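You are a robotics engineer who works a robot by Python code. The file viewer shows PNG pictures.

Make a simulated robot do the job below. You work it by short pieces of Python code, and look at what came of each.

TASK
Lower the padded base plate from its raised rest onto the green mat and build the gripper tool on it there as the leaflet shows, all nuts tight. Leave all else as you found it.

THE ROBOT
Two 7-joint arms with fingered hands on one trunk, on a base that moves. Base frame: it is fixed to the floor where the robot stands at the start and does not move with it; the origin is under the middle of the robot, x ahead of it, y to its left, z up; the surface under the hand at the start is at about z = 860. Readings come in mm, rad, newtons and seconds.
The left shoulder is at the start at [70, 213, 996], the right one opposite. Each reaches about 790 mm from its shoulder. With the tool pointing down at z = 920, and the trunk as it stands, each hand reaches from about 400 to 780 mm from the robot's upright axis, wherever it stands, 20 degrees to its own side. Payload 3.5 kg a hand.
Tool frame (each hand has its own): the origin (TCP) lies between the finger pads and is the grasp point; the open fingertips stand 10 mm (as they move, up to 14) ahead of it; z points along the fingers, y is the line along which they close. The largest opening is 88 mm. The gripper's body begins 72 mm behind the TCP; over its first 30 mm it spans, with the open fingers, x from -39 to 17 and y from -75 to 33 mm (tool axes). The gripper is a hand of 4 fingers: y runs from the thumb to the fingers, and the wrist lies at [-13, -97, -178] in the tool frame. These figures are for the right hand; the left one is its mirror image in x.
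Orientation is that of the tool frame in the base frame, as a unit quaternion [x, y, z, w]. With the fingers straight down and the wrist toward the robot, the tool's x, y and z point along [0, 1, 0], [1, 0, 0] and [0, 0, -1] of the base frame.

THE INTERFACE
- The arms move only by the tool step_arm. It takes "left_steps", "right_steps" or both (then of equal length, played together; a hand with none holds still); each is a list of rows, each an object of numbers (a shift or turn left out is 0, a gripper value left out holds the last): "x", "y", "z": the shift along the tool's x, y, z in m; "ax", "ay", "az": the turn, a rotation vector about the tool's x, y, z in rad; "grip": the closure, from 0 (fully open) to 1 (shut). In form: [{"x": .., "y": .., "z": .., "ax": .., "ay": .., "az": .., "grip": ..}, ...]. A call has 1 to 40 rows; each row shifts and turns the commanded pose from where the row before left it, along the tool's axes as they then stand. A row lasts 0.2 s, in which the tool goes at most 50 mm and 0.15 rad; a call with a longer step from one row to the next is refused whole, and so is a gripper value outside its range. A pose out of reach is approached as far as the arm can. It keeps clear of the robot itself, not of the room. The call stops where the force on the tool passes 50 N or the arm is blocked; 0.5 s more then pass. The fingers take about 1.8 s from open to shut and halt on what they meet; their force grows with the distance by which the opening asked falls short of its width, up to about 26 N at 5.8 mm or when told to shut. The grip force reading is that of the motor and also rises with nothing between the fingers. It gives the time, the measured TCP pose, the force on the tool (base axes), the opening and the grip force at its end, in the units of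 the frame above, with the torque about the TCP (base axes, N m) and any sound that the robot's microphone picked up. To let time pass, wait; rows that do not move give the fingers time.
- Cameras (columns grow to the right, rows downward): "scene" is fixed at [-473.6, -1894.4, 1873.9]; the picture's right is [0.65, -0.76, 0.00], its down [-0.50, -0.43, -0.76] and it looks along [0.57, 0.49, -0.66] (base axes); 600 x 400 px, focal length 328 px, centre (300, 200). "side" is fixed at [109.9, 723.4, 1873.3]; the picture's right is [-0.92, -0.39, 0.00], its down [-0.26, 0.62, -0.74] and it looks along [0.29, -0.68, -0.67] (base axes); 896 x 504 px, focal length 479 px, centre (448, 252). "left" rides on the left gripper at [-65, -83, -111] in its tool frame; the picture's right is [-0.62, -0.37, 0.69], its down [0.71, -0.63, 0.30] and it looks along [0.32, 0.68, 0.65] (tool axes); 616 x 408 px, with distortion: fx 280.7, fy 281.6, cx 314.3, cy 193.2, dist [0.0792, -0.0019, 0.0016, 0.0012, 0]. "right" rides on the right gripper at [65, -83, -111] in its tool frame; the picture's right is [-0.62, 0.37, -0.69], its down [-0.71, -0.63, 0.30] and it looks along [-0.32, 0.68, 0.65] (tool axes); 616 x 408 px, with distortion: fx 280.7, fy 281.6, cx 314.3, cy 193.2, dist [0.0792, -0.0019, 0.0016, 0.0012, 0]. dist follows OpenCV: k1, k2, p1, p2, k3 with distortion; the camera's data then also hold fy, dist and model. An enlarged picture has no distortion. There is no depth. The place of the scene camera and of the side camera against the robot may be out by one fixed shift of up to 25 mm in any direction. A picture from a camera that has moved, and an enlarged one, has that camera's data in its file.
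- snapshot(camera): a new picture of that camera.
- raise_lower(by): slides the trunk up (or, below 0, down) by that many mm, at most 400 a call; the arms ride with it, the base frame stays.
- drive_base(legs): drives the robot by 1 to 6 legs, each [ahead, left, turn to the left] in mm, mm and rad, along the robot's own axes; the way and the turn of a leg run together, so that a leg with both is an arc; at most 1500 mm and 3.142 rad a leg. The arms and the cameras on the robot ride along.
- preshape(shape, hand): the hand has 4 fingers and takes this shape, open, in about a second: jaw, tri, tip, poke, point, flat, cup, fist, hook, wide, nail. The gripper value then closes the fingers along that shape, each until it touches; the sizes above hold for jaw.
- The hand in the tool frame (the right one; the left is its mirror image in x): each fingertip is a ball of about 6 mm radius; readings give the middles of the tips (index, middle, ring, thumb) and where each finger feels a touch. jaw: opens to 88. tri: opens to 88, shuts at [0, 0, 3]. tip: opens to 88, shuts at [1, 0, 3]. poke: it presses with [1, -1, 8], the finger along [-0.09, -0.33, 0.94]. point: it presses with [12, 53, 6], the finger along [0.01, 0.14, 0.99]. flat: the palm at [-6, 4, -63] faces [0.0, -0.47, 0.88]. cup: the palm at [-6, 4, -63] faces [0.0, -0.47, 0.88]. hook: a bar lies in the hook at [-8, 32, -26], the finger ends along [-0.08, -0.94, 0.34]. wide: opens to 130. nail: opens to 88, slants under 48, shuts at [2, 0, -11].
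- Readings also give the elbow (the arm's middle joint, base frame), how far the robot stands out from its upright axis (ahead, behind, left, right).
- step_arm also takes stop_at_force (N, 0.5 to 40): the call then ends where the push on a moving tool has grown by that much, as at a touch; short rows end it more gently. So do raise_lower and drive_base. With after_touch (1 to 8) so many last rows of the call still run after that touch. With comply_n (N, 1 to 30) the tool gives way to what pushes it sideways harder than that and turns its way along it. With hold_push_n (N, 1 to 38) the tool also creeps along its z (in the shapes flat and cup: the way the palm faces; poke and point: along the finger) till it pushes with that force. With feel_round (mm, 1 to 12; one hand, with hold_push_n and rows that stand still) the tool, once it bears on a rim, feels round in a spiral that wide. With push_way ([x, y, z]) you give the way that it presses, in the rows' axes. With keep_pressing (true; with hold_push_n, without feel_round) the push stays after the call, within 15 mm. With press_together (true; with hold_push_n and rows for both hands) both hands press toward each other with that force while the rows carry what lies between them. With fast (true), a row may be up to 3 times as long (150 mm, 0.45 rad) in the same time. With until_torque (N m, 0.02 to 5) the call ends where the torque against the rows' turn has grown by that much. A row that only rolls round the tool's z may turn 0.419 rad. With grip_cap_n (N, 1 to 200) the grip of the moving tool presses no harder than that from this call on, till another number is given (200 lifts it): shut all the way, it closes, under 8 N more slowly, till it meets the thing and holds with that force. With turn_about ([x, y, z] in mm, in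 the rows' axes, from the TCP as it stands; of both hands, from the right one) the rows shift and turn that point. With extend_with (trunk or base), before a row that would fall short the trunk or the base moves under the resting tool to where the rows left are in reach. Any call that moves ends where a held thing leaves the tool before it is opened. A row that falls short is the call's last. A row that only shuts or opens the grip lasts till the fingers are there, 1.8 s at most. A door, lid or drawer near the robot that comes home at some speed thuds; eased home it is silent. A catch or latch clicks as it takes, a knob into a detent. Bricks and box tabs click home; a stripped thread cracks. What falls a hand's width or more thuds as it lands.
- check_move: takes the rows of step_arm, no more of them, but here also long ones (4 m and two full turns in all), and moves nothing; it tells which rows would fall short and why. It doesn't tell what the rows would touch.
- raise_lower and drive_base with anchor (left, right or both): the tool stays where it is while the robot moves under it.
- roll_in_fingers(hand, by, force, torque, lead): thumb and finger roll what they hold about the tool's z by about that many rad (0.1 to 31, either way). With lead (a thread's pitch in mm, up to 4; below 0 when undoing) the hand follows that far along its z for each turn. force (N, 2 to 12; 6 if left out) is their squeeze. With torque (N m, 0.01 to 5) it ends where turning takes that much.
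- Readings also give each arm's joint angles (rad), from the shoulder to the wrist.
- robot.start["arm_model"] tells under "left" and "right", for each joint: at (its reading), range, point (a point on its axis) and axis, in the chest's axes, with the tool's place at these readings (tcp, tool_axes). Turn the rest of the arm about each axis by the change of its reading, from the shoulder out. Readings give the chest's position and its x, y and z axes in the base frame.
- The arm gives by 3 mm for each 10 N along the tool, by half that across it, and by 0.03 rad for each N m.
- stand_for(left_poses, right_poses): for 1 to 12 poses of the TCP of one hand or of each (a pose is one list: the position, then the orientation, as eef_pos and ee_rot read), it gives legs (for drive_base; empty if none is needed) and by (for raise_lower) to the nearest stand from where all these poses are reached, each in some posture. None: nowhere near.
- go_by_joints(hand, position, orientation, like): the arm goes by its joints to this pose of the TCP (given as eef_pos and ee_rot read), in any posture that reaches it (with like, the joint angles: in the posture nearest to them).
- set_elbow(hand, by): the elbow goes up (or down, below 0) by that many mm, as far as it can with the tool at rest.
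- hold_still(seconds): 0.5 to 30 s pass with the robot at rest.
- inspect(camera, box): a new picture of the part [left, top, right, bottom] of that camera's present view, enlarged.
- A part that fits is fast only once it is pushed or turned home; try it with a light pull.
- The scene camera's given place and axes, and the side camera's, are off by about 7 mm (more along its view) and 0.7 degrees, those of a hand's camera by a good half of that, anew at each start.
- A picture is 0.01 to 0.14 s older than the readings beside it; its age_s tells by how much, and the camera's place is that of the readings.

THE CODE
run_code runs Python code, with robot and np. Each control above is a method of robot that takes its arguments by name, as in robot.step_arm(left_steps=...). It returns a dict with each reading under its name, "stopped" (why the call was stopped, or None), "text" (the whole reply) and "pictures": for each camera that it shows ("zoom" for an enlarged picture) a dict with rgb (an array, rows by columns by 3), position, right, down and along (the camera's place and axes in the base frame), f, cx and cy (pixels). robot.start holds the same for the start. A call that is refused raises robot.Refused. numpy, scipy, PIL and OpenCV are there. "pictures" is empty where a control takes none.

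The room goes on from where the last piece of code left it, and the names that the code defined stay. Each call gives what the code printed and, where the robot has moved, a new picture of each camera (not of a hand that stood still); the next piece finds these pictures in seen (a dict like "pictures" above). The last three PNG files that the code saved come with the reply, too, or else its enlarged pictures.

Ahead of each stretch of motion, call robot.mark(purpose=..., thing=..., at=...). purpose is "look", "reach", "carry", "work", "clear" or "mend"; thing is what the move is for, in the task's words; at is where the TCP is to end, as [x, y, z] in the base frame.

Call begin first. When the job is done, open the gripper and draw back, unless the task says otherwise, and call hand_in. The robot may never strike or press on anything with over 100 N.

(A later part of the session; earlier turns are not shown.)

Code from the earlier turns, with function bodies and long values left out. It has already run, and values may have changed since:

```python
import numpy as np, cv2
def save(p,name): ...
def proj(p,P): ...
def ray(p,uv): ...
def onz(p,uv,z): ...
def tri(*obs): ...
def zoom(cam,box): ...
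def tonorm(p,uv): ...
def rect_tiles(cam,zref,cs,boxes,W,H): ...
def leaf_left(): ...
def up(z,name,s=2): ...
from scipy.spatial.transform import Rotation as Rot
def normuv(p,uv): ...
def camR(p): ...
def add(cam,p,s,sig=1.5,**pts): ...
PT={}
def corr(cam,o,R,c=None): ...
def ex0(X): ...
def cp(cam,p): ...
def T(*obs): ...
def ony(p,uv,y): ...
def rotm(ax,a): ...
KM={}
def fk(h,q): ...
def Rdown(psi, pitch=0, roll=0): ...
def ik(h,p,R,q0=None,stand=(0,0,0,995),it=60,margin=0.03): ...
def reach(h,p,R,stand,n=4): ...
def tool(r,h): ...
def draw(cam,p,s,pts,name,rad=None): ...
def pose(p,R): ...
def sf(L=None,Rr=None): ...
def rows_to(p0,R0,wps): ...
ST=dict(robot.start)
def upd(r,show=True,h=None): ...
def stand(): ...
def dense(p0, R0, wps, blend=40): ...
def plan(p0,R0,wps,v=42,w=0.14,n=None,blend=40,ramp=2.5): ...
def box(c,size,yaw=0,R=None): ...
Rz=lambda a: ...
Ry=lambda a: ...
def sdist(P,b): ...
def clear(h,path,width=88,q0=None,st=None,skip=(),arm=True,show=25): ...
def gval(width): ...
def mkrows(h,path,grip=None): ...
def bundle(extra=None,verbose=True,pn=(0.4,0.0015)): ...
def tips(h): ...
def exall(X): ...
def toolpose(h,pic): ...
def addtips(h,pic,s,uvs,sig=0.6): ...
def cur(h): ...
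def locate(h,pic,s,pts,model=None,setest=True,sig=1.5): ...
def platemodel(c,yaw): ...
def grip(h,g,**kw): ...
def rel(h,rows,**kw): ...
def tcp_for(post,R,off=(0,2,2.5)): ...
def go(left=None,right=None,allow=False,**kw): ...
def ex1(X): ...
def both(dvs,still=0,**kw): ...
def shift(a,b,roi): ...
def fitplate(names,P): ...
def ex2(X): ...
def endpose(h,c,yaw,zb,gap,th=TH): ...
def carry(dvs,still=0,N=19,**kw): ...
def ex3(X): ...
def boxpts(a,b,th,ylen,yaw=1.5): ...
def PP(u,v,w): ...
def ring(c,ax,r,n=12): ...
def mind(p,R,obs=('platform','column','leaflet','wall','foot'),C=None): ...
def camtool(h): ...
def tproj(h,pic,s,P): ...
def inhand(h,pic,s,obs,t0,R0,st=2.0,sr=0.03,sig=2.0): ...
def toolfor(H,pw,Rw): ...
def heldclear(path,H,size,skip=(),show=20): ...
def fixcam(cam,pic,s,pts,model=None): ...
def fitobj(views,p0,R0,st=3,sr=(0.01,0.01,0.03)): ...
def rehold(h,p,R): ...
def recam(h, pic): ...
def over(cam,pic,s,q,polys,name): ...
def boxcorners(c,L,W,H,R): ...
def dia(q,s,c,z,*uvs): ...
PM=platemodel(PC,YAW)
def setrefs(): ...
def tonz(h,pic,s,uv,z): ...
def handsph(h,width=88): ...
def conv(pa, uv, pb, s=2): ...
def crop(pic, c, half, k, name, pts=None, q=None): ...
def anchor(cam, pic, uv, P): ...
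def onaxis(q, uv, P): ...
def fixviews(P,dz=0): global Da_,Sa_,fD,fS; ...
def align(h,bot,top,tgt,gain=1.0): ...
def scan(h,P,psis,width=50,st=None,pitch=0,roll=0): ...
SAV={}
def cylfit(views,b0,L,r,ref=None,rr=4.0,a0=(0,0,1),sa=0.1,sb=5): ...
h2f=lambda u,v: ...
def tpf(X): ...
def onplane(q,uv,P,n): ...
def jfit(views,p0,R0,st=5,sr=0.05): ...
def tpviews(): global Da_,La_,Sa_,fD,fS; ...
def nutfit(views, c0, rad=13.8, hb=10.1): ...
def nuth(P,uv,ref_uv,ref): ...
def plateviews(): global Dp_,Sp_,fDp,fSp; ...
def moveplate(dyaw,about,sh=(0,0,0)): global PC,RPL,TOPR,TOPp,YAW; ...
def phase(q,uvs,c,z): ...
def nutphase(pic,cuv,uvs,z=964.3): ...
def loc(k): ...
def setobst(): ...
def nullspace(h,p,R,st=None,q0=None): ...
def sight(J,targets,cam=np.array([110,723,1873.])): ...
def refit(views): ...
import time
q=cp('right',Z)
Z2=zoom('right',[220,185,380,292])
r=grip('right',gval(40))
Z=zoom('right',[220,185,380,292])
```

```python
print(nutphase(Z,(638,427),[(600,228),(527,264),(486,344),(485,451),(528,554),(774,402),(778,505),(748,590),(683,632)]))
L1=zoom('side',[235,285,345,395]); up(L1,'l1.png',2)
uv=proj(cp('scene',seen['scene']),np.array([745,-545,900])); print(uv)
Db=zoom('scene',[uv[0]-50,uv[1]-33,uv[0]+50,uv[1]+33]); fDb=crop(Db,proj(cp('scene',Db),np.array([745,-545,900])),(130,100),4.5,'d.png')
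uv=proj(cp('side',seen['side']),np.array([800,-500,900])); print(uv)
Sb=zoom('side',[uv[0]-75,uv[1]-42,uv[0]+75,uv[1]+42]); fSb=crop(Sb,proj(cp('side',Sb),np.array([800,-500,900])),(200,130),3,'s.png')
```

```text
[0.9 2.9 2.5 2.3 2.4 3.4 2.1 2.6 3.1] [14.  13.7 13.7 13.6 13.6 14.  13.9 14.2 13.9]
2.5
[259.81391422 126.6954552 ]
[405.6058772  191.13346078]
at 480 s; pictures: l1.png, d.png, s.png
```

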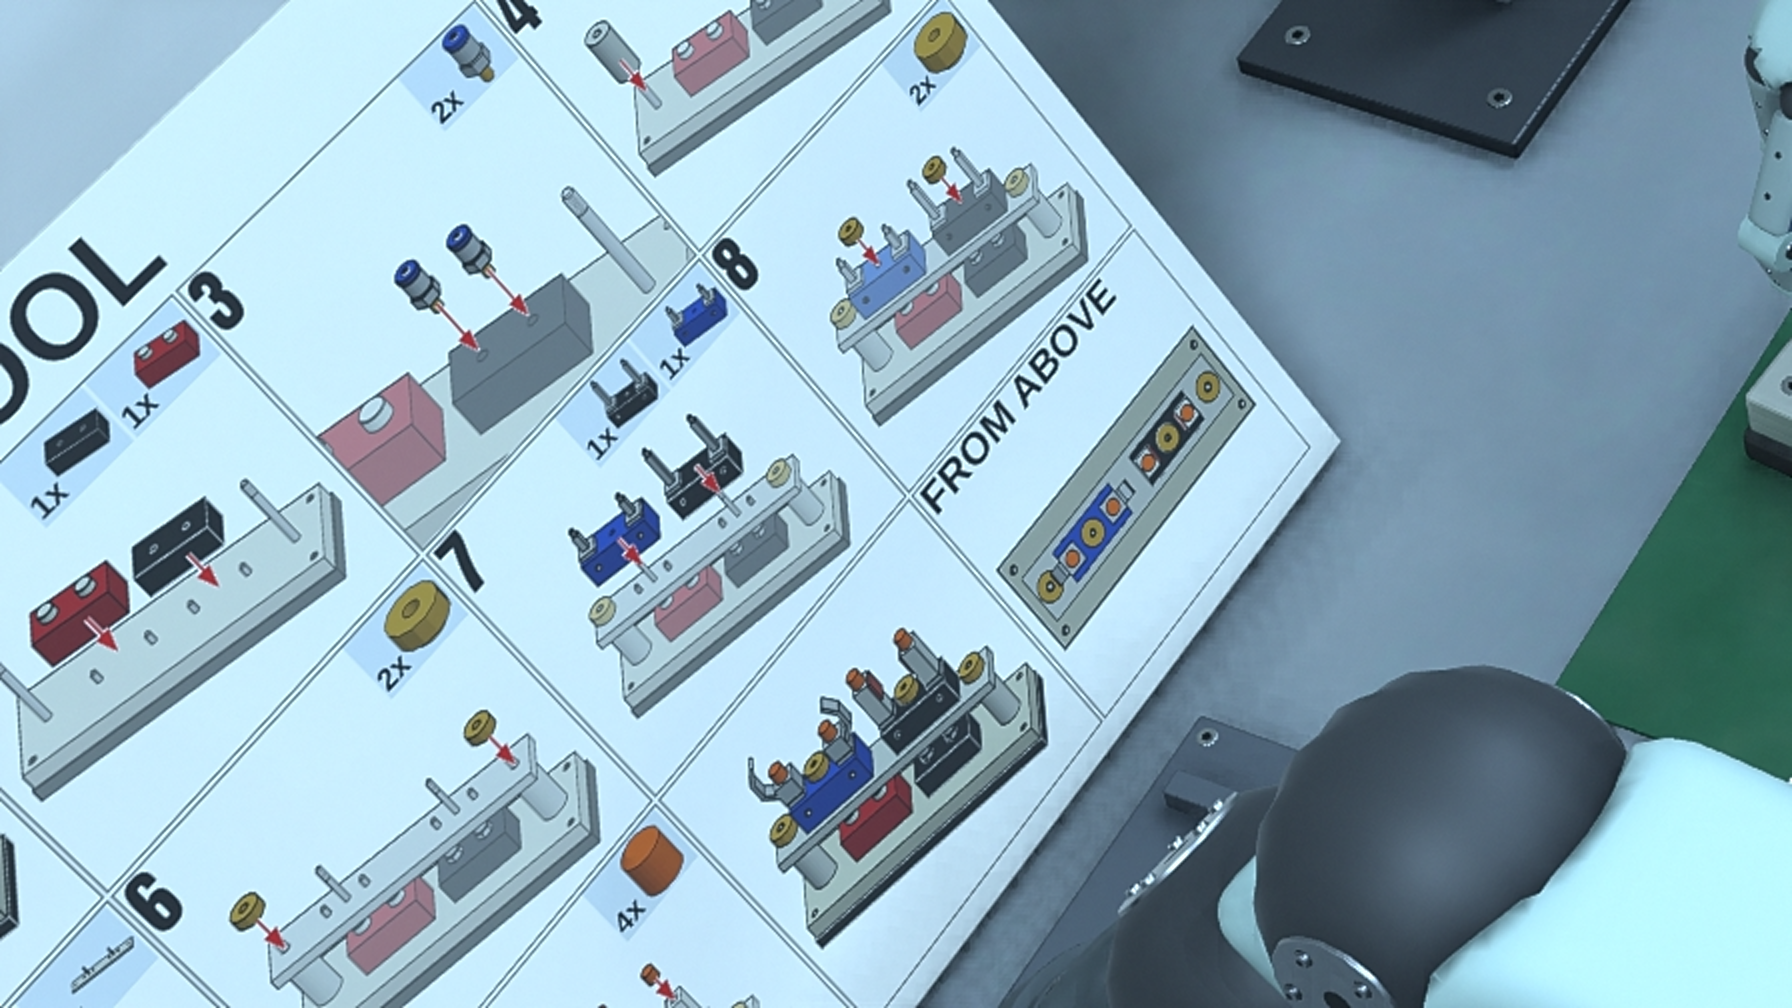

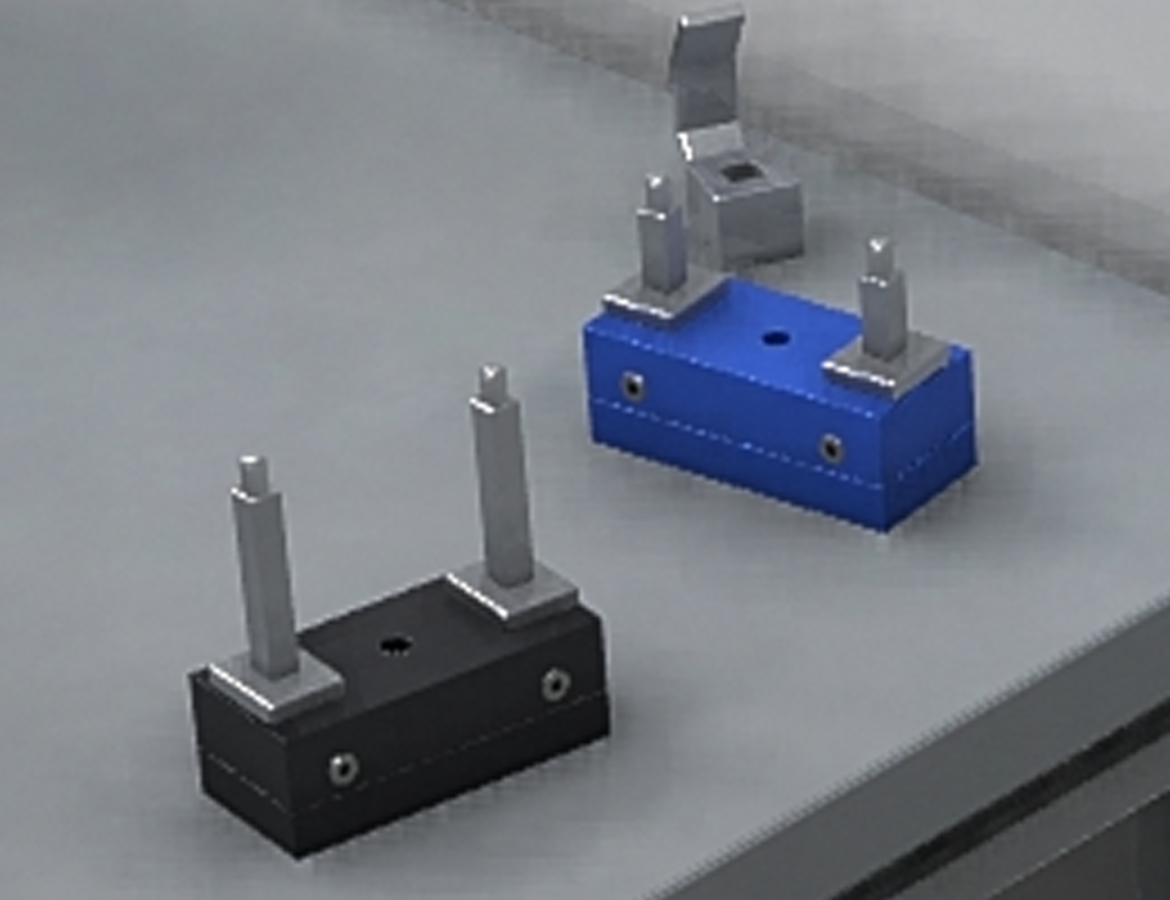

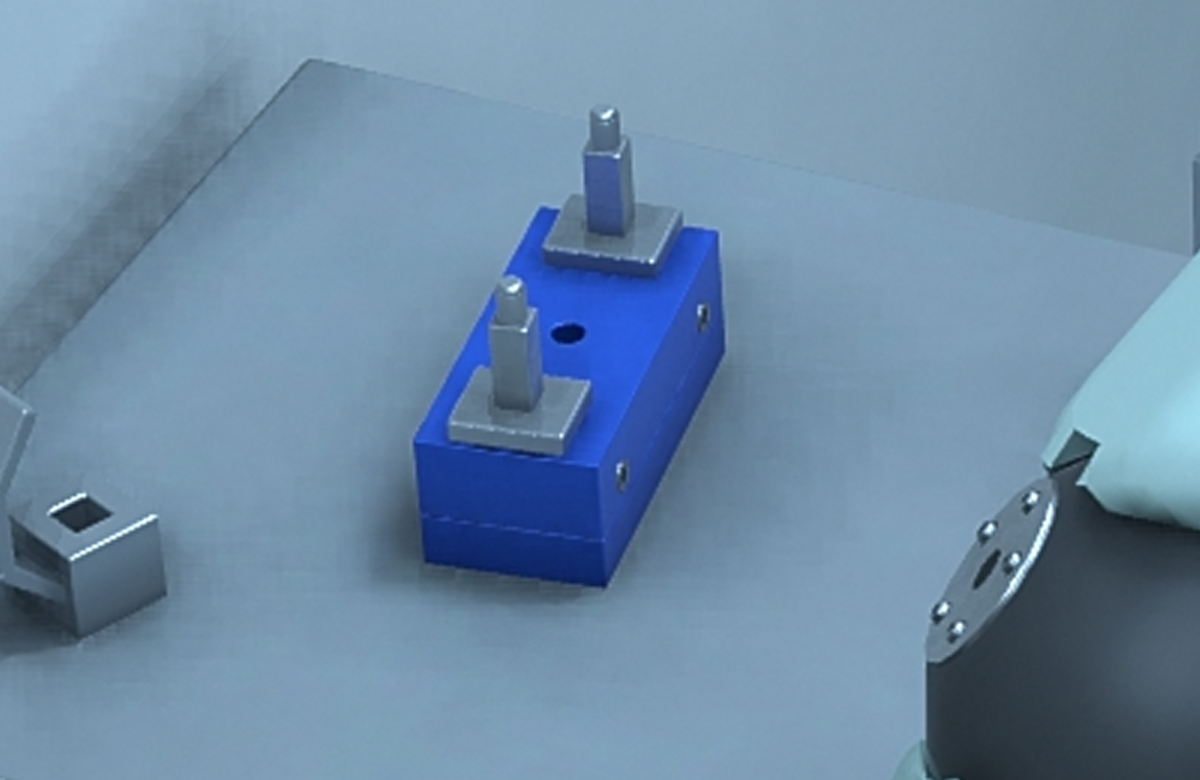

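```python
qS=anchor('side',Sb,fSb(568,333),PT['blh'])
T=[onz(qS,np.array(fSb(*uv)),891.1) for uv in [(415,441),(600,466),(718,230),(541,208)]]; print(np.round(T,1))
print([round(np.linalg.norm(T[i]-T[(i+1)%4]),1) for i in range(4)], np.mean(T,0))
d=(T[0]+T[1]-T[2]-T[3]); print('long axis',np.degrees(np.arctan2(d[1],d[0])))
print(onaxis(qS,fSb(606,587),T[1]),onaxis(qS,fSb(425,562),T[0]),onaxis(qS,fSb(604,541),T[1]))
for z in (895,896): print(z,np.round([onz(qS,np.array(fSb(*uv)),z) for uv in [(449,427),(564,438),(592,381),(543,250),(655,262),(682,210)]],1))
print(onaxis(qS,fSb(515,316),PT['blt1']),onaxis(qS,fSb(518,403),PT['blt1']),onaxis(qS,fSb(511,282),PT['blt1']))
print(np.round([onz(qS,np.array(fSb(*uv)),915) for uv in [(490,320),(526,323),(539,310)]],1))
qD=anchor('scene',Db,fDb(395,645),PT['kh'])
T=[onz(qD,np.array(fDb(*uv)),890.9) for uv in [(191,675),(290,737),(601,614)]]; print(np.round(T,1),[round(np.linalg.norm(T[i]-T[i+1]),1) for i in range(2)],(T[0]+T[2])/2)
d=T[2]-T[1]; print(np.degrees(np.arctan2(d[1],d[0])))
print(onaxis(qD,fDb(298,858),T[1]),onaxis(qD,fDb(609,733),T[2]))
print(onaxis(qD,fDb(256,490),PT['kt2']),onaxis(qD,fDb(277,668),PT['kt2']),onaxis(qD,fDb(251,459),PT['kt2']))
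```

```text
[[ 832.7 -482.5  891.1]
 [ 795.5 -489.3  891.1]
 [ 810.4 -571.2  891.1]
 [ 847.  -564.2  891.1]]
[np.float64(37.8), np.float64(83.3), np.float64(37.2), np.float64(83.0)] [ 821.39187603 -526.80691696  891.1       ]
long axis 100.12281162082652
[ 796.03 -488.96  861.91] [ 832.88 -482.39  861.84] [ 795.78 -489.11  873.08]
895 [[ 825.9 -484.5  895. ]
 [ 803.5 -490.1  895. ]
 [ 807.2 -509.4  895. ]
 [ 836.9 -546.   895. ]
 [ 814.3 -551.   895. ]
 [ 817.5 -569.7  895. ]]
896 [[ 825.2 -483.3  896. ]
 [ 802.8 -488.8  896. ]
 [ 806.5 -508.1  896. ]
 [ 836.1 -544.7  896. ]
 [ 813.6 -549.8  896. ]
 [ 816.8 -568.4  896. ]]
[ 815.9  -496.4   916.34] [ 816.6  -495.99  895.83] [ 816.1  -496.28  924.31]
[[ 820.7 -495.   915. ]
 [ 813.8 -496.8  915. ]
 [ 813.5 -501.7  915. ]]
[[ 629.2 -540.1  890.9]
 [ 625.4 -575.8  890.9]
 [ 706.8 -588.1  890.9]] [np.float64(35.9), np.float64(82.2)] [ 667.97864576 -564.08965815  890.9       ]
-8.56999812054965
[ 624.61 -575.11  860.99] [ 706.49 -587.82  861.09]
[ 636.96 -559.46  939.67] [ 637.24 -559.68  896.58] [ 636.7  -559.24  947.06]
at 480 s; pictures: none, as the robot has not moved
```

```python
uv=proj(cp('side',seen['side']),PT['h2']+[0,0,10]); Sh=zoom('side',[uv[0]-75,uv[1]-42,uv[0]+75,uv[1]+42]); fSh=crop(Sh,proj(cp('side',Sh),PT['h2']+[0,0,10]),(75,65),7,'s.png')
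uv=proj(cp('scene',seen['scene']),PT['h1']+[0,0,10]); Dh=zoom('scene',[uv[0]-50,uv[1]-33,uv[0]+50,uv[1]+33]); fDh=crop(Dh,proj(cp('scene',Dh),PT['h1']+[0,0,8]),(50,45),10,'d.png')
fDh2=crop(Db,proj(cp('scene',Db),PT['h2']+[0,0,8]),(50,45),10,'d2.png')
```

```text
at 480 s; pictures: s.png, d.png, d2.png
```

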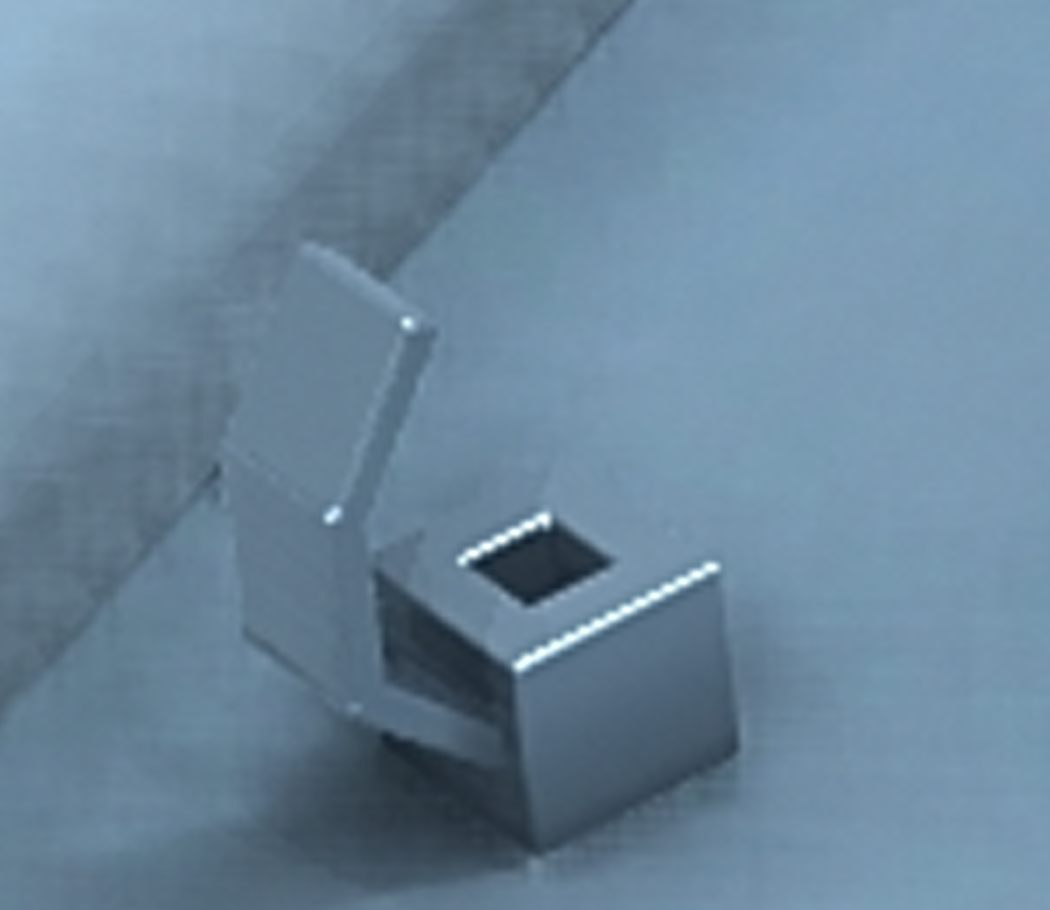

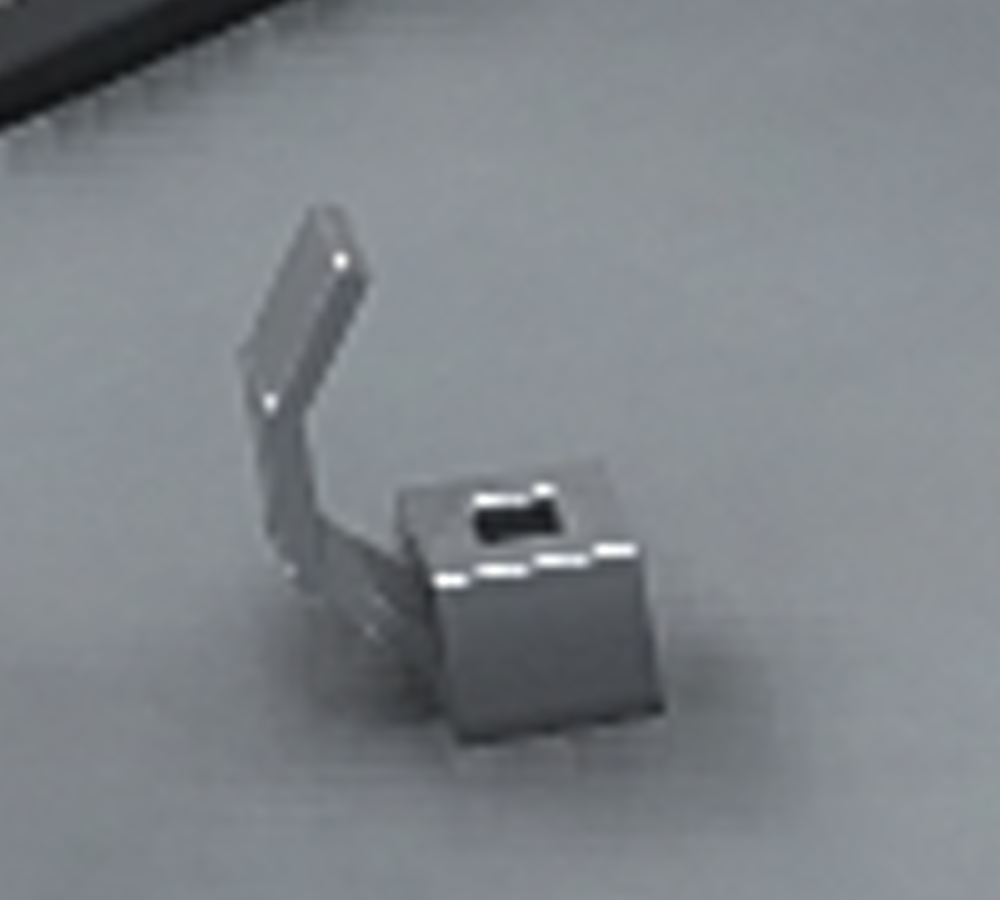

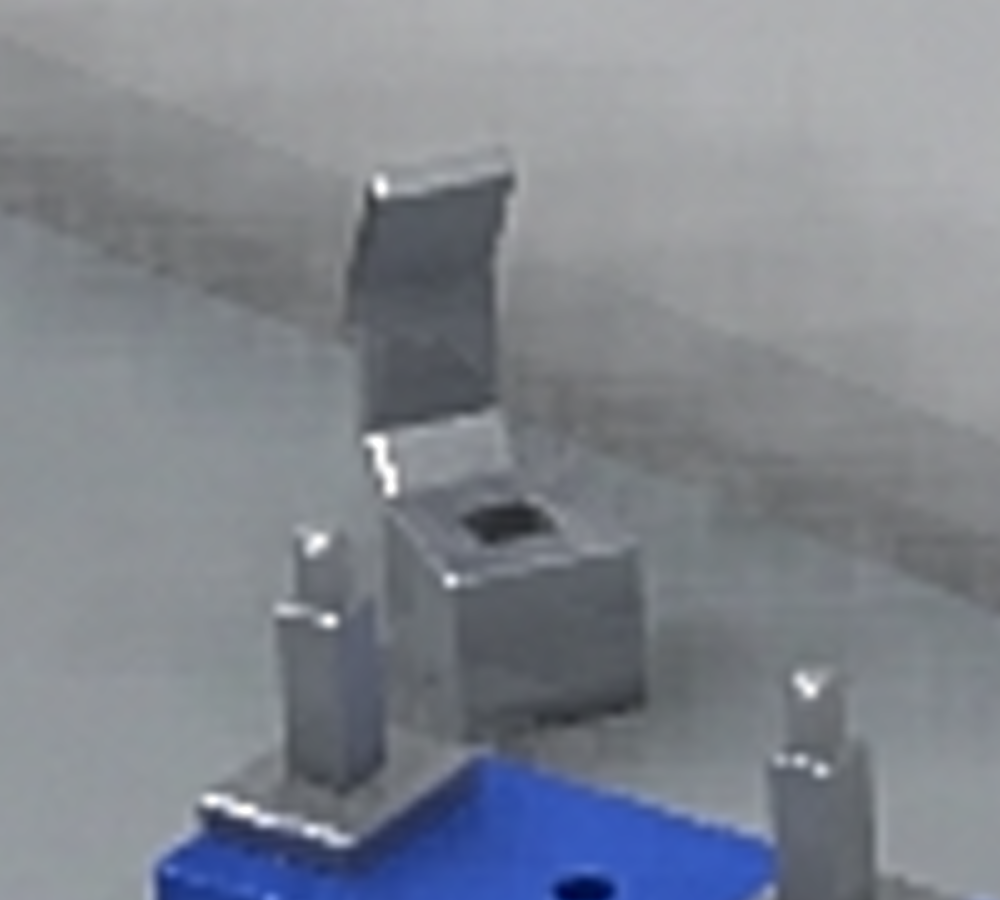

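```python
q=anchor('side',Sh,fSh(539,562),PT['h2'])
T=[onz(q,np.array(fSh(*uv)),881) for uv in [(373,567),(515,672),(719,568)]]; print(np.round(T,1),[round(np.linalg.norm(T[i]-T[i+1]),1) for i in range(2)],(T[0]+T[2])/2)
d=T[1]-T[2]; a2=np.degrees(np.arctan2(d[1],d[0])); d_=T[0]-T[1]; print('h2 arm heading',a2,np.degrees(np.arctan2(d_[1],d_[0]))+90)
Hh=[onz(q,np.array(fSh(*uv)),881) for uv in [(466,565),(528,606),(614,562),(551,520)]]; print([round(np.linalg.norm(Hh[i]-Hh[(i+1)%4]),1) for i in range(4)])
print(onaxis(q,fSh(537,853),T[1]))
e=np.array([np.cos(np.radians(a2)),np.sin(np.radians(a2)),0]); n=np.array([-e[1],e[0],0])
def prof(q,f,uv,c,e,n,off):
    o,d=ray(q,np.array(f(*uv),float)); X=o+d*((c+n*off-o)@n)/(d@n); return np.round([(X-c)@e,X[2]-c[2]],1)
for off in (7,7.5):
    print(off,[prof(q,fSh,uv,PT['h2'],e,n,off).tolist() for uv in [(500,765),(352,712),(332,517),(408,322),(437,328),(365,520),(386,683),(500,722)]], [prof(q,fSh,uv,PT['h2'],e,n,-off).tolist() for uv in [(245,632),(222,442),(303,242)]])
q=anchor('scene',Dh,fDh(517,519),PT['h1'])
T=[onz(q,np.array(fDh(*uv)),880.4) for uv in [(397,493),(434,587),(638,552),(600,461)]]; print(np.round(T,1),[round(np.linalg.norm(T[i]-T[(i+1)%4]),1) for i in range(4)],np.mean(T,0))
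d=T[1]-T[2]+T[0]-T[3]; a1=np.degrees(np.arctan2(d[1],d[0])); print('h1 arm heading',a1)
e=np.array([np.cos(np.radians(a1)),np.sin(np.radians(a1)),0]); n=np.array([-e[1],e[0],0])
print([prof(q,fDh,uv,PT['h1'],e,n,7.2).tolist() for uv in [(440,690),(290,573),(270,402),(341,260),(370,277),(305,410),(330,550)]])
```

```text
[[ 901.6 -441.4  881. ]
 [ 883.3 -433.1  881. ]
 [ 874.8 -452.7  881. ]] [np.float64(20.1), np.float64(21.3)] [ 888.23158589 -447.05476804  881.        ]
h2 arm heading 66.49904390104884 65.64911597231557
[np.float64(8.3), np.float64(9.0), np.float64(8.4), np.float64(9.1)]
[ 883.4  -433.08  862.23]
7 [[10.9, -11.8], [24.6, 0.6], [24.0, 20.2], [14.2, 35.1], [11.5, 33.1], [20.8, 18.4], [20.9, 1.8], [10.3, -7.6]] [[25.1, 1.7], [24.8, 20.9], [14.4, 36.0]]
7.5 [[11.2, -11.4], [24.9, 1.1], [24.3, 20.7], [14.5, 35.5], [11.8, 33.6], [21.2, 18.8], [21.2, 2.2], [10.6, -7.2]] [[24.8, 1.2], [24.5, 20.5], [14.1, 35.6]]
[[ 664.2 -282.4  880.4]
 [ 653.4 -301.6  880.4]
 [ 672.5 -311.7  880.4]
 [ 683.  -292.9  880.4]] [np.float64(22.1), np.float64(21.6), np.float64(21.5), np.float64(21.5)] [ 668.27921519 -297.14380361  880.4       ]
h1 arm heading 151.62393011847158
[[11.6, -14.2], [25.1, 1.8], [24.2, 21.3], [14.6, 35.7], [11.9, 33.3], [20.8, 19.8], [20.6, 3.7]]
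at 480 s; pictures: none, as the robot has not moved
```

```python
def quat(R): return Rot.from_matrix(R).as_quat().round(4).tolist()
POS={'kpick':(np.array([658,-562,885.]),-99),'kplace':(PP(0,-48,84),-4.7),'bpick':(np.array([821,-521,885.]),10),'bplace':(PP(0,64,84),-4.7),
 'h2':(np.array([888,-447,877.]),-24),'h2pl':(PP(0,89,109),-4.7),'h1':(np.array([669,-297,877.]),-118),'h1pl':(PP(0,27,109),-4.7),
 'n3':(np.array([491,-323,886.]),80),'n4':(np.array([464,-434,886.]),80),'c4':(np.array([449,-478,884.]),80)}
print(robot.stand_for(right_poses=[list(map(float,p))+quat(Rdown(s)) for p,s in POS.values()])['text'])
q00=np.array(ST['right_joint angles']); rng=KM['right']['rng']
def reach(st,keys=POS,h='right',q0=q00,POS=POS):
    out={}
    for k in keys:
        p,s=POS[k]; best=(1e9,)
        q=q0.copy()
        for s_ in np.linspace(40,s,5): q,e,J=ik(h,p,Rdown(s_),q,st,it=25,margin=0.08)
        q,e,J=ik(h,p,Rdown(s),q,st,it=80,margin=0.08)
        out[k]=(round(e,1),round(np.linalg.norm(J[4]-J[0])),q.round(2))
    return out
t0=time.time()
for th in (0,10,20,25,30):
  for Sx,Sy in ((250,-343),(250,-300),(255,-260),(270,-220)):
    t=np.radians(th); bx=Sx-72*np.cos(t)-213*np.sin(t); by=Sy-72*np.sin(t)+213*np.cos(t)
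    o=reach((bx,by,t,1146))
    print(th,(Sx,Sy),round(bx),round(by),{k:v[0] for k,v in o.items() if v[0]>1},'max d',max(v[1] for v in o.values()))
print(time.time()-t0)
```

```text
legs: [[75.0, -75.0, 0.0], [0.0, 0.0, 0.524]]
by: 100.0
0 (250, -343) 178 -130 {'bplace': np.float64(12.4), 'h2': np.float64(9.7), 'h2pl': np.float64(21.0)} max d 532
0 (250, -300) 178 -87 {'kplace': np.float64(16.7), 'h2': np.float64(4.3)} max d 537
0 (255, -260) 183 -47 {'kplace': np.float64(41.8)} max d 559
0 (270, -220) 198 -7 {'kplace': np.float64(70.8), 'bplace': np.float64(3.2), 'h2': np.float64(1.9), 'h1pl': np.float64(26.0)} max d 547
10 (250, -343) 142 -146 {} max d 526
10 (250, -300) 142 -103 {'kplace': np.float64(16.8), 'h2': np.float64(4.1)} max d 548
10 (255, -260) 147 -63 {'kplace': np.float64(41.9)} max d 567
10 (270, -220) 162 -23 {'kplace': np.float64(70.9), 'bplace': np.float64(3.4), 'h1pl': np.float64(26.1)} max d 568
20 (250, -343) 109 -167 {'h2': np.float64(9.3)} max d 553
20 (250, -300) 109 -124 {'kplace': np.float64(16.9), 'h2': np.float64(3.9)} max d 558
20 (255, -260) 114 -84 {'kplace': np.float64(42.0)} max d 574
20 (270, -220) 129 -44 {'kplace': np.float64(70.8), 'bplace': np.float64(3.5), 'h2': np.float64(1.5), 'h1pl': np.float64(26.2)} max d 566
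25 (250, -343) 95 -180 {} max d 542
25 (250, -300) 95 -137 {'kplace': np.float64(16.9), 'h2': np.float64(3.8)} max d 563
25 (255, -260) 100 -97 {'kplace': np.float64(41.9)} max d 577
25 (270, -220) 115 -57 {'kplace': np.float64(70.8), 'bplace': np.float64(3.5), 'h1pl': np.float64(26.2)} max d 574
30 (250, -343) 81 -195 {'h2': np.float64(9.1)} max d 563
30 (250, -300) 81 -152 {'kplace': np.float64(16.9), 'h2': np.float64(3.6)} max d 567
30 (255, -260) 86 -112 {'kplace': np.float64(41.9)} max d 580
30 (270, -220) 101 -72 {'kplace': np.float64(70.8), 'bplace': np.float64(3.5), 'h1pl': np.float64(26.2)} max d 581
6.139212131500244
at 480 s; pictures: scene, side
```

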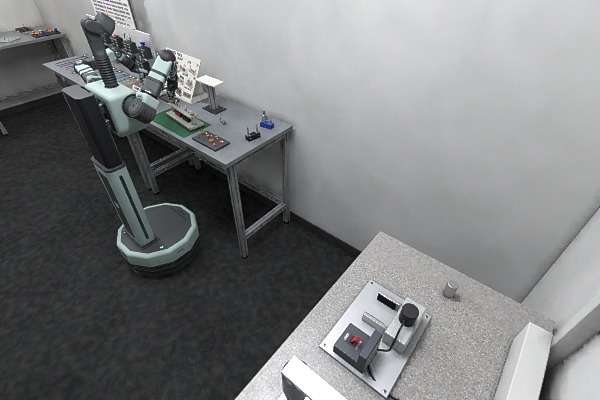

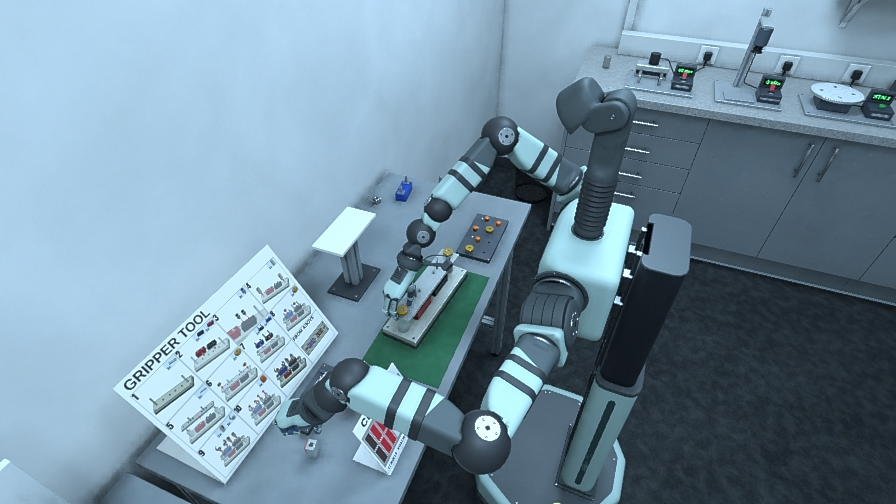

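```python
POSL={'g2':(np.array([566,396,899.]),15),'g2b':(np.array([566,396,899.]),105),'g1':(np.array([539,263,899.]),-122),'A':(PP(0,-27,132),-4.7),'A95':(PP(0,-27,132),-94.7),'B':(PP(0,-89,132),-4.7),'Bhi':(PP(0,-89,190),-4.7)}
POS['kplhi']=(PP(0,-48,135),-4.7); POS['bplhi']=(PP(0,64,135),-4.7); POS['h2plhi']=(PP(0,89,150),-4.7)
qL=np.array(ST['left_joint angles'])
t0=time.time()
for cz in (1146,1220):
 for th in (0,7,14):
  for Sx,Sy in ((235,-343),(250,-343),(250,-380),(265,-400)):
    t=np.radians(th); bx=Sx-72*np.cos(t)-213*np.sin(t); by=Sy-72*np.sin(t)+213*np.cos(t)
    o=reach((bx,by,t,cz)); oL=reach((bx,by,t,cz),POSL,'left',qL,POSL)
    print(cz,th,(Sx,Sy),round(bx),round(by),{k:float(v[0]) for k,v in o.items() if v[0]>1},{k:float(v[0]) for k,v in oL.items() if v[0]>1})
print(time.time()-t0)
```

```text
1146 0 (235, -343) 163 -130 {'bplace': 8.6, 'h2pl': 18.0, 'h2plhi': 9.5} {}
1146 0 (250, -343) 178 -130 {'bplace': 12.4, 'h2': 9.7, 'h2pl': 21.0, 'h2plhi': 11.3} {'g2b': 106.8, 'A': 3.1}
1146 0 (250, -380) 178 -167 {'bplace': 35.1, 'h2': 12.0, 'h2pl': 45.4, 'h1': 5.2, 'h1pl': 6.3, 'n3': 3.2, 'bplhi': 23.2, 'h2plhi': 37.1} {'g1': 109.9, 'A': 23.1}
1146 0 (265, -400) 193 -187 {'bplace': 51.5, 'h2pl': 61.9, 'h1': 7.7, 'h1pl': 22.2, 'n3': 16.9, 'n4': 9.2, 'bplhi': 39.4, 'h2plhi': 53.3} {'g2b': 81.8, 'A': 42.4, 'B': 11.3}
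1146 7 (235, -343) 138 -140 {} {}
1146 7 (250, -343) 153 -140 {'h2pl': 2.1} {}
1146 7 (250, -380) 153 -177 {'bplace': 15.0, 'h2': 11.9, 'h2pl': 25.6, 'n3': 3.6, 'bplhi': 5.4, 'h2plhi': 19.4} {}
1146 7 (265, -400) 168 -197 {'bplace': 31.0, 'h2pl': 41.8, 'h1pl': 3.8, 'n3': 17.3, 'n4': 6.0, 'bplhi': 21.2, 'h2plhi': 35.3} {'A': 8.3}
1146 14 (235, -343) 114 -154 {} {}
1146 14 (250, -343) 129 -154 {'h2': 9.4} {}
1146 14 (250, -380) 129 -191 {'h2': 11.8, 'h2pl': 6.8, 'n3': 4.0, 'h2plhi': 2.6} {}
1146 14 (265, -400) 144 -211 {'bplace': 11.3, 'h2pl': 22.6, 'n3': 17.7, 'n4': 5.8, 'bplhi': 3.9, 'h2plhi': 18.2} {}
1220 0 (235, -343) 163 -130 {'bpick': 9.9, 'bplace': 24.6, 'h2pl': 33.2, 'h1pl': 1.5, 'bplhi': 14.1, 'h2plhi': 25.2} {}
code11:41: RuntimeWarning: divide by zero encountered in scalar divide
  s=np.abs(dq).max(); q=np.clip(q+dq*min(1,0.3/s),lo,hi)
1220 0 (250, -343) 178 -130 {'bplace': 30.0, 'h2': 1.7, 'h2pl': 37.9, 'h1pl': 6.9, 'bplhi': 18.4, 'h2plhi': 28.9} {'A': 7.9}
1220 0 (250, -380) 178 -167 {'bplace': 49.6, 'h2': 4.1, 'h2pl': 59.4, 'h1': 6.6, 'h1pl': 25.9, 'bplhi': 40.2, 'h2plhi': 52.1} {'A': 29.1}
1220 0 (265, -400) 193 -187 {'kplace': 14.6, 'bplace': 65.9, 'h2pl': 76.0, 'h1': 9.2, 'h1pl': 41.9, 'bplhi': 56.6, 'h2plhi': 68.7} {'A': 49.6, 'B': 16.5, 'Bhi': 14.0}
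1220 7 (235, -343) 138 -140 {'bpick': 9.7, 'bplace': 3.8, 'h2pl': 12.0, 'h2plhi': 4.9} {}
1220 7 (250, -343) 153 -140 {'bplace': 9.4, 'h2pl': 16.8, 'h2plhi': 8.8} {}
1220 7 (250, -380) 153 -177 {'bplace': 28.0, 'h2pl': 37.4, 'h1pl': 5.6, 'bplhi': 19.3, 'h2plhi': 31.0} {}
1220 7 (265, -400) 168 -197 {'bplace': 43.8, 'h2pl': 53.5, 'h1pl': 21.1, 'bplhi': 35.4, 'h2plhi': 47.2} {'A': 13.4}
1220 14 (235, -343) 114 -154 {'bpick': 9.5} {}
1220 14 (250, -343) 129 -154 {} {}
1220 14 (250, -380) 129 -191 {'bplace': 6.8, 'h2pl': 16.1, 'h2plhi': 10.9} {}
1220 14 (265, -400) 144 -211 {'bplace': 22.3, 'h2pl': 31.8, 'bplhi': 14.9, 'h2plhi': 26.7} {}
14.649612188339233
at 480 s; pictures: none, as the robot has not moved
```

```python
def tocur(st,p,R):
    x0,y0,th0=ST['robot x, y, heading']; cz0=ST['chest position'][2]
    Rz=Rot.from_euler('z',th0-st[2]).as_matrix()
    return np.array([x0,y0,cz0])+Rz@(np.array(p)-[st[0],st[1],st[3]]),Rz@R
def sf(st,keys,h='right'):
    P_=POS if h=='right' else POSL; L=[]
    for k in keys:
        p,R=tocur(st,P_[k][0],Rdown(P_[k][1])); L.append(list(map(float,p))+quat(R))
    return robot.stand_for(**{h+'_poses':L})['text'].replace('\n',' ')
def rows_to(p0,R0,wps):
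    rows=[]
    for p,R in wps:
        d=R0.T@(p-p0)/1000; a=Rot.from_matrix(R0.T@R).as_rotvec(); rows.append(dict(x=d[0],y=d[1],z=d[2],ax=a[0],ay=a[1],az=a[2])); p0,R0=p,R
    return [{k:float(v) for k,v in r.items()} for r in rows]
def cm(h,wps,st=None):
    p0,R0=tool(ST,h); W=[(np.array(w[0],float),w[1]) for w in wps]
    if st: W=[tocur(st,*w) for w in W]
    return robot.check_move(**{h+'_steps':rows_to(p0,R0,W)})['text']
for st in [(118,-152,np.radians(14),1146),(125,-152,np.radians(14),1146),(118,-160,np.radians(18),1146)]:
    print(st)
    for k in POS:
        t=sf(st,[k])
        if t!='legs: [] by: 0.0': print('  ',k,t)
    for k in POSL:
        t=sf(st,[k],'left')
        if t!='legs: [] by: 0.0': print('  L',k,t)
```

```text
(118, -152, np.float64(0.24434609527920614), 1146)
   bpick legs: [[75.0, -75.0, 0.0]] by: 0.0
   h2 legs: [[75.0, -75.0, 0.0]] by: 0.0
   h1 legs: [[75.0, 0.0, 0.0]] by: 0.0
  L g2b legs: [[75.0, 0.0, 0.0]] by: 0.0
  L g1 legs: [[75.0, 0.0, 0.0]] by: 0.0
  L A legs: [] by: 100.0
  L A95 legs: [[-75.0, -75.0, 0.0]] by: 0.0
  L Bhi legs: [] by: 100.0
(125, -152, np.float64(0.24434609527920614), 1146)
   bpick legs: [[75.0, 0.0, 0.0]] by: 0.0
   h2 legs: [[75.0, -75.0, 0.0]] by: 0.0
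   h1 legs: [[75.0, 0.0, 0.0]] by: 0.0
  L g2b legs: [[75.0, 0.0, 0.0]] by: 0.0
  L g1 legs: [[75.0, 0.0, 0.0]] by: 0.0
  L A legs: [] by: 100.0
  L A95 legs: [[-75.0, -75.0, 0.0]] by: 0.0
  L Bhi legs: [] by: 100.0
(118, -160, np.float64(0.3141592653589793), 1146)
   bpick legs: [[75.0, 0.0, 0.0]] by: 0.0
   h2 legs: [[75.0, -75.0, 0.0]] by: 0.0
   h1 legs: [] by: -100.0
  L g2b legs: [[75.0, 0.0, 0.0]] by: 0.0
  L g1 legs: [[75.0, 75.0, 0.0]] by: 0.0
  L A legs: [] by: 100.0
  L A95 legs: [[150.0, 0.0, 0.0]] by: 0.0
  L B legs: [] by: 100.0
  L Bhi legs: [] by: 100.0
at 480 s; pictures: scene, side
```

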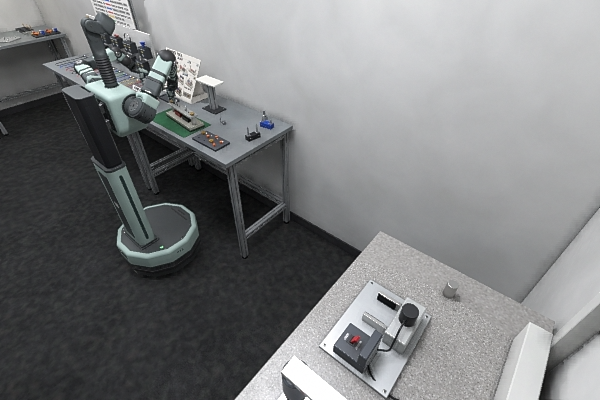

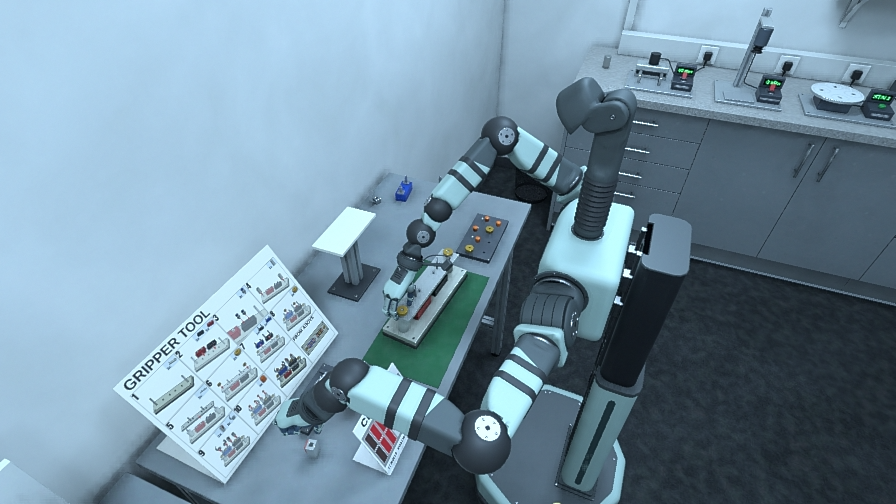

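```python
def P_(k,dz=0,D=POS): return (D[k][0]+[0,0,dz],Rdown(D[k][1]))
for st in [(118,-152,np.radians(14),1146),(140,-152,np.radians(14),1146),(140,-165,np.radians(18),1120)]:
    print(st)
    print(' blue',cm('right',[(np.array([560,-100,1050.]),Rdown(30)),P_('bpick',80),P_('bpick'),P_('bpick',100),P_('bplhi'),P_('bplace')],st))
    print(' h2',cm('right',[(np.array([560,-100,1050.]),Rdown(30)),P_('h2',80),P_('h2'),P_('h2',100),P_('h2plhi'),P_('h2pl')],st))
    print(' h1',cm('right',[(np.array([560,-100,1050.]),Rdown(0)),P_('h1',80),P_('h1'),P_('h1',100),P_('h1pl',40),P_('h1pl')],st))
    print(' black',cm('right',[(np.array([560,-100,1050.]),Rdown(0)),P_('kpick',80),P_('kpick'),P_('kpick',100),P_('kplhi'),P_('kplace')],st))
```

```text
(118, -152, np.float64(0.24434609527920614), 1146)
 blue every row is in reach
right fingertips at the last pose, as now bent (base frame): [[555.0, -98.0, 969.0], [551.0, -111.0, 969.0], [516.0, -115.0, 1019.0], [503.0, -88.0, 970.0]]
 h2 every row is in reach
right fingertips at the last pose, as now bent (base frame): [[563.0, -74.0, 994.0], [559.0, -88.0, 994.0], [524.0, -91.0, 1044.0], [510.0, -64.0, 995.0]]
 h1 every row is in reach
right fingertips at the last pose, as now bent (base frame): [[544.0, -133.0, 994.0], [539.0, -147.0, 994.0], [505.0, -150.0, 1044.0], [491.0, -123.0, 995.0]]
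 black every row is in reach
right fingertips at the last pose, as now bent (base frame): [[520.0, -204.0, 968.0], [516.0, -218.0, 968.0], [481.0, -221.0, 1018.0], [468.0, -195.0, 969.0]]
(140, -152, np.float64(0.24434609527920614), 1146)
 blue every row is in reach
right fingertips at the last pose, as now bent (base frame): [[534.0, -93.0, 969.0], [529.0, -106.0, 969.0], [495.0, -110.0, 1019.0], [481.0, -83.0, 970.0]]
 h2 every row is in reach
right fingertips at the last pose, as now bent (base frame): [[542.0, -69.0, 994.0], [537.0, -83.0, 994.0], [503.0, -86.0, 1044.0], [489.0, -59.0, 995.0]]
 h1 every row is in reach
right fingertips at the last pose, as now bent (base frame): [[522.0, -128.0, 994.0], [518.0, -142.0, 994.0], [483.0, -145.0, 1044.0], [470.0, -118.0, 995.0]]
 black every row is in reach
right fingertips at the last pose, as now bent (base frame): [[499.0, -199.0, 968.0], [495.0, -213.0, 968.0], [460.0, -216.0, 1018.0], [446.0, -190.0, 969.0]]
(140, -165, np.float64(0.3141592653589793), 1120)
 blue every row is in reach
right fingertips at the last pose, as now bent (base frame): [[539.0, -111.0, 995.0], [534.0, -124.0, 995.0], [499.0, -125.0, 1045.0], [487.0, -98.0, 996.0]]
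 h2 every row is in reach
right fingertips at the last pose, as now bent (base frame): [[549.0, -88.0, 1020.0], [543.0, -101.0, 1020.0], [509.0, -102.0, 1070.0], [497.0, -75.0, 1021.0]]
 h1 every row is in reach
right fingertips at the last pose, as now bent (base frame): [[525.0, -145.0, 1020.0], [520.0, -158.0, 1019.0], [485.0, -160.0, 1070.0], [474.0, -132.0, 1021.0]]
 black every row is in reach
right fingertips at the last pose, as now bent (base frame): [[497.0, -215.0, 994.0], [492.0, -228.0, 994.0], [457.0, -229.0, 1044.0], [445.0, -201.0, 995.0]]
at 480 s; pictures: scene, side
```

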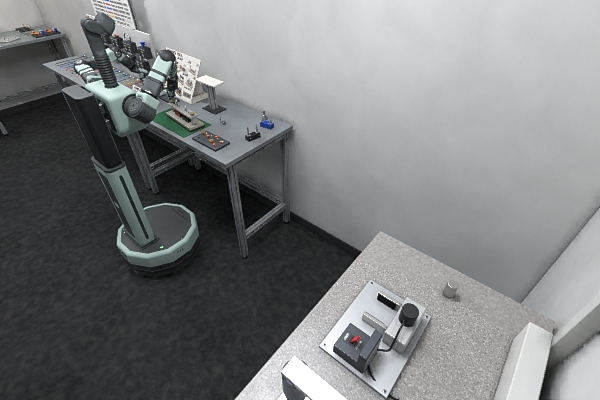

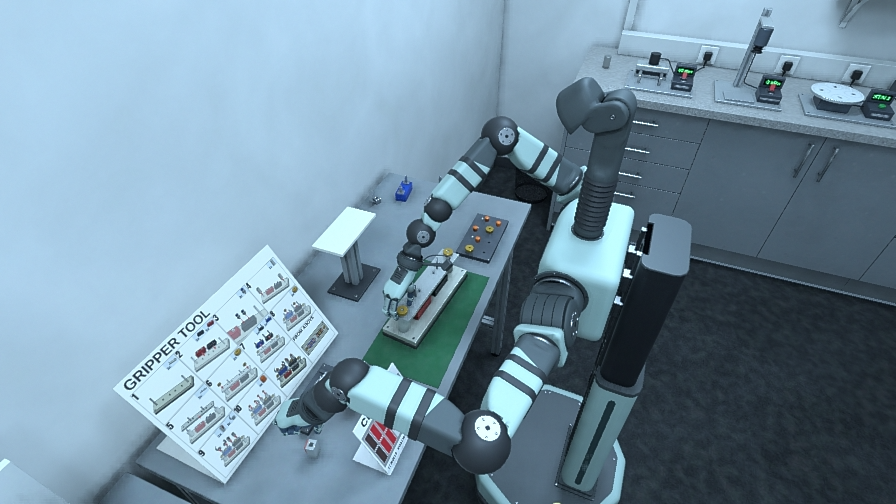

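```python
NS=(130,-152,np.radians(14),1146)
f1=lambda t:t.split('\nright fing')[0].split('\nleft fing')[0]
for k in ('n3','n4','c4'):
    print(k,f1(cm('right',[(np.array([540,-100,1050.]),Rdown(20)),P_(k,80),P_(k),P_(k,100),(PP(0,58,140),Rdown(20)),(PP(0,58,100),Rdown(20)),(PP(0,58,150),Rdown(20)),(PP(0,-58,160),Rdown(30)),(PP(0,-58,100),Rdown(30))],NS)))
L_=lambda k,dz=0:P_(k,dz,POSL)
print('g2',f1(cm('left',[L_('g2',70),L_('g2'),L_('g2',150),(np.array([540,150,1060.]),Rdown(0)),L_('A',60),L_('A')],NS)))
print('g2 95',f1(cm('left',[L_('g2',70),L_('g2'),L_('g2',150),(np.array([540,150,1060.]),Rdown(-50)),L_('A95',60),L_('A95')],NS)))
print('g2b',f1(cm('left',[L_('g2b',70),L_('g2b'),L_('g2b',150),(np.array([540,150,1060.]),Rdown(40)),L_('A',60),L_('A')],NS)))
print('g1',f1(cm('left',[(np.array([560,300,1050.]),Rdown(-50)),L_('g1',70),L_('g1'),L_('g1',150),(np.array([540,100,1080.]),Rdown(-50)),L_('B',60),L_('B')],NS)))
```

```text
n3 right hand would fall short: row 2, 3, 4, 5 (row 2: joint 4 at its end (1 is at the shoulder); short by 168.0 mm and 0.716 rad; another posture of the arm reaches the last pose; with extend_with the robot looks for a place from which the rows are in reach)
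n4 right hand would fall short: row 2, 3, 4, 5 (row 2: joint 4 at its end (1 is at the shoulder); short by 282.0 mm and 0.838 rad; another posture of the arm reaches the last pose; with extend_with the robot looks for a place from which the rows are in reach)
c4 right hand would fall short: row 2, 3, 4, 5 (row 2: joint 4 at its end (1 is at the shoulder); short by 329.0 mm and 0.855 rad; another posture of the arm reaches the last pose; with extend_with the robot looks for a place from which the rows are in reach)
g2 left hand would fall short: row 5, 6 (row 5: the arm would meet the other arm; short by 194.0 mm and 0.052 rad; the last pose is in reach with the trunk moved by 50.0 mm; with extend_with the robot looks for a place from which the rows are in reach)
g2 95 left hand would fall short: row 5, 6 (row 5: the arm would meet the other arm; short by 217.0 mm and 0.646 rad; the last pose is in reach with the trunk moved by -300.0 mm; with extend_with the robot looks for a place from which the rows are in reach)
g2b left hand would fall short: row 5, 6 (row 5: the arm would meet the other arm; short by 255.0 mm and 0.75 rad; the last pose is in reach with the trunk moved by 50.0 mm; with extend_with the robot looks for a place from which the rows are in reach)
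g1 left hand would fall short: row 6, 7 (row 6: the arm would meet the other arm; short by 275.0 mm and 0.803 rad; another posture of the arm reaches the last pose; with extend_with the robot looks for a place from which the rows are in reach)
at 480 s; pictures: scene, side
```

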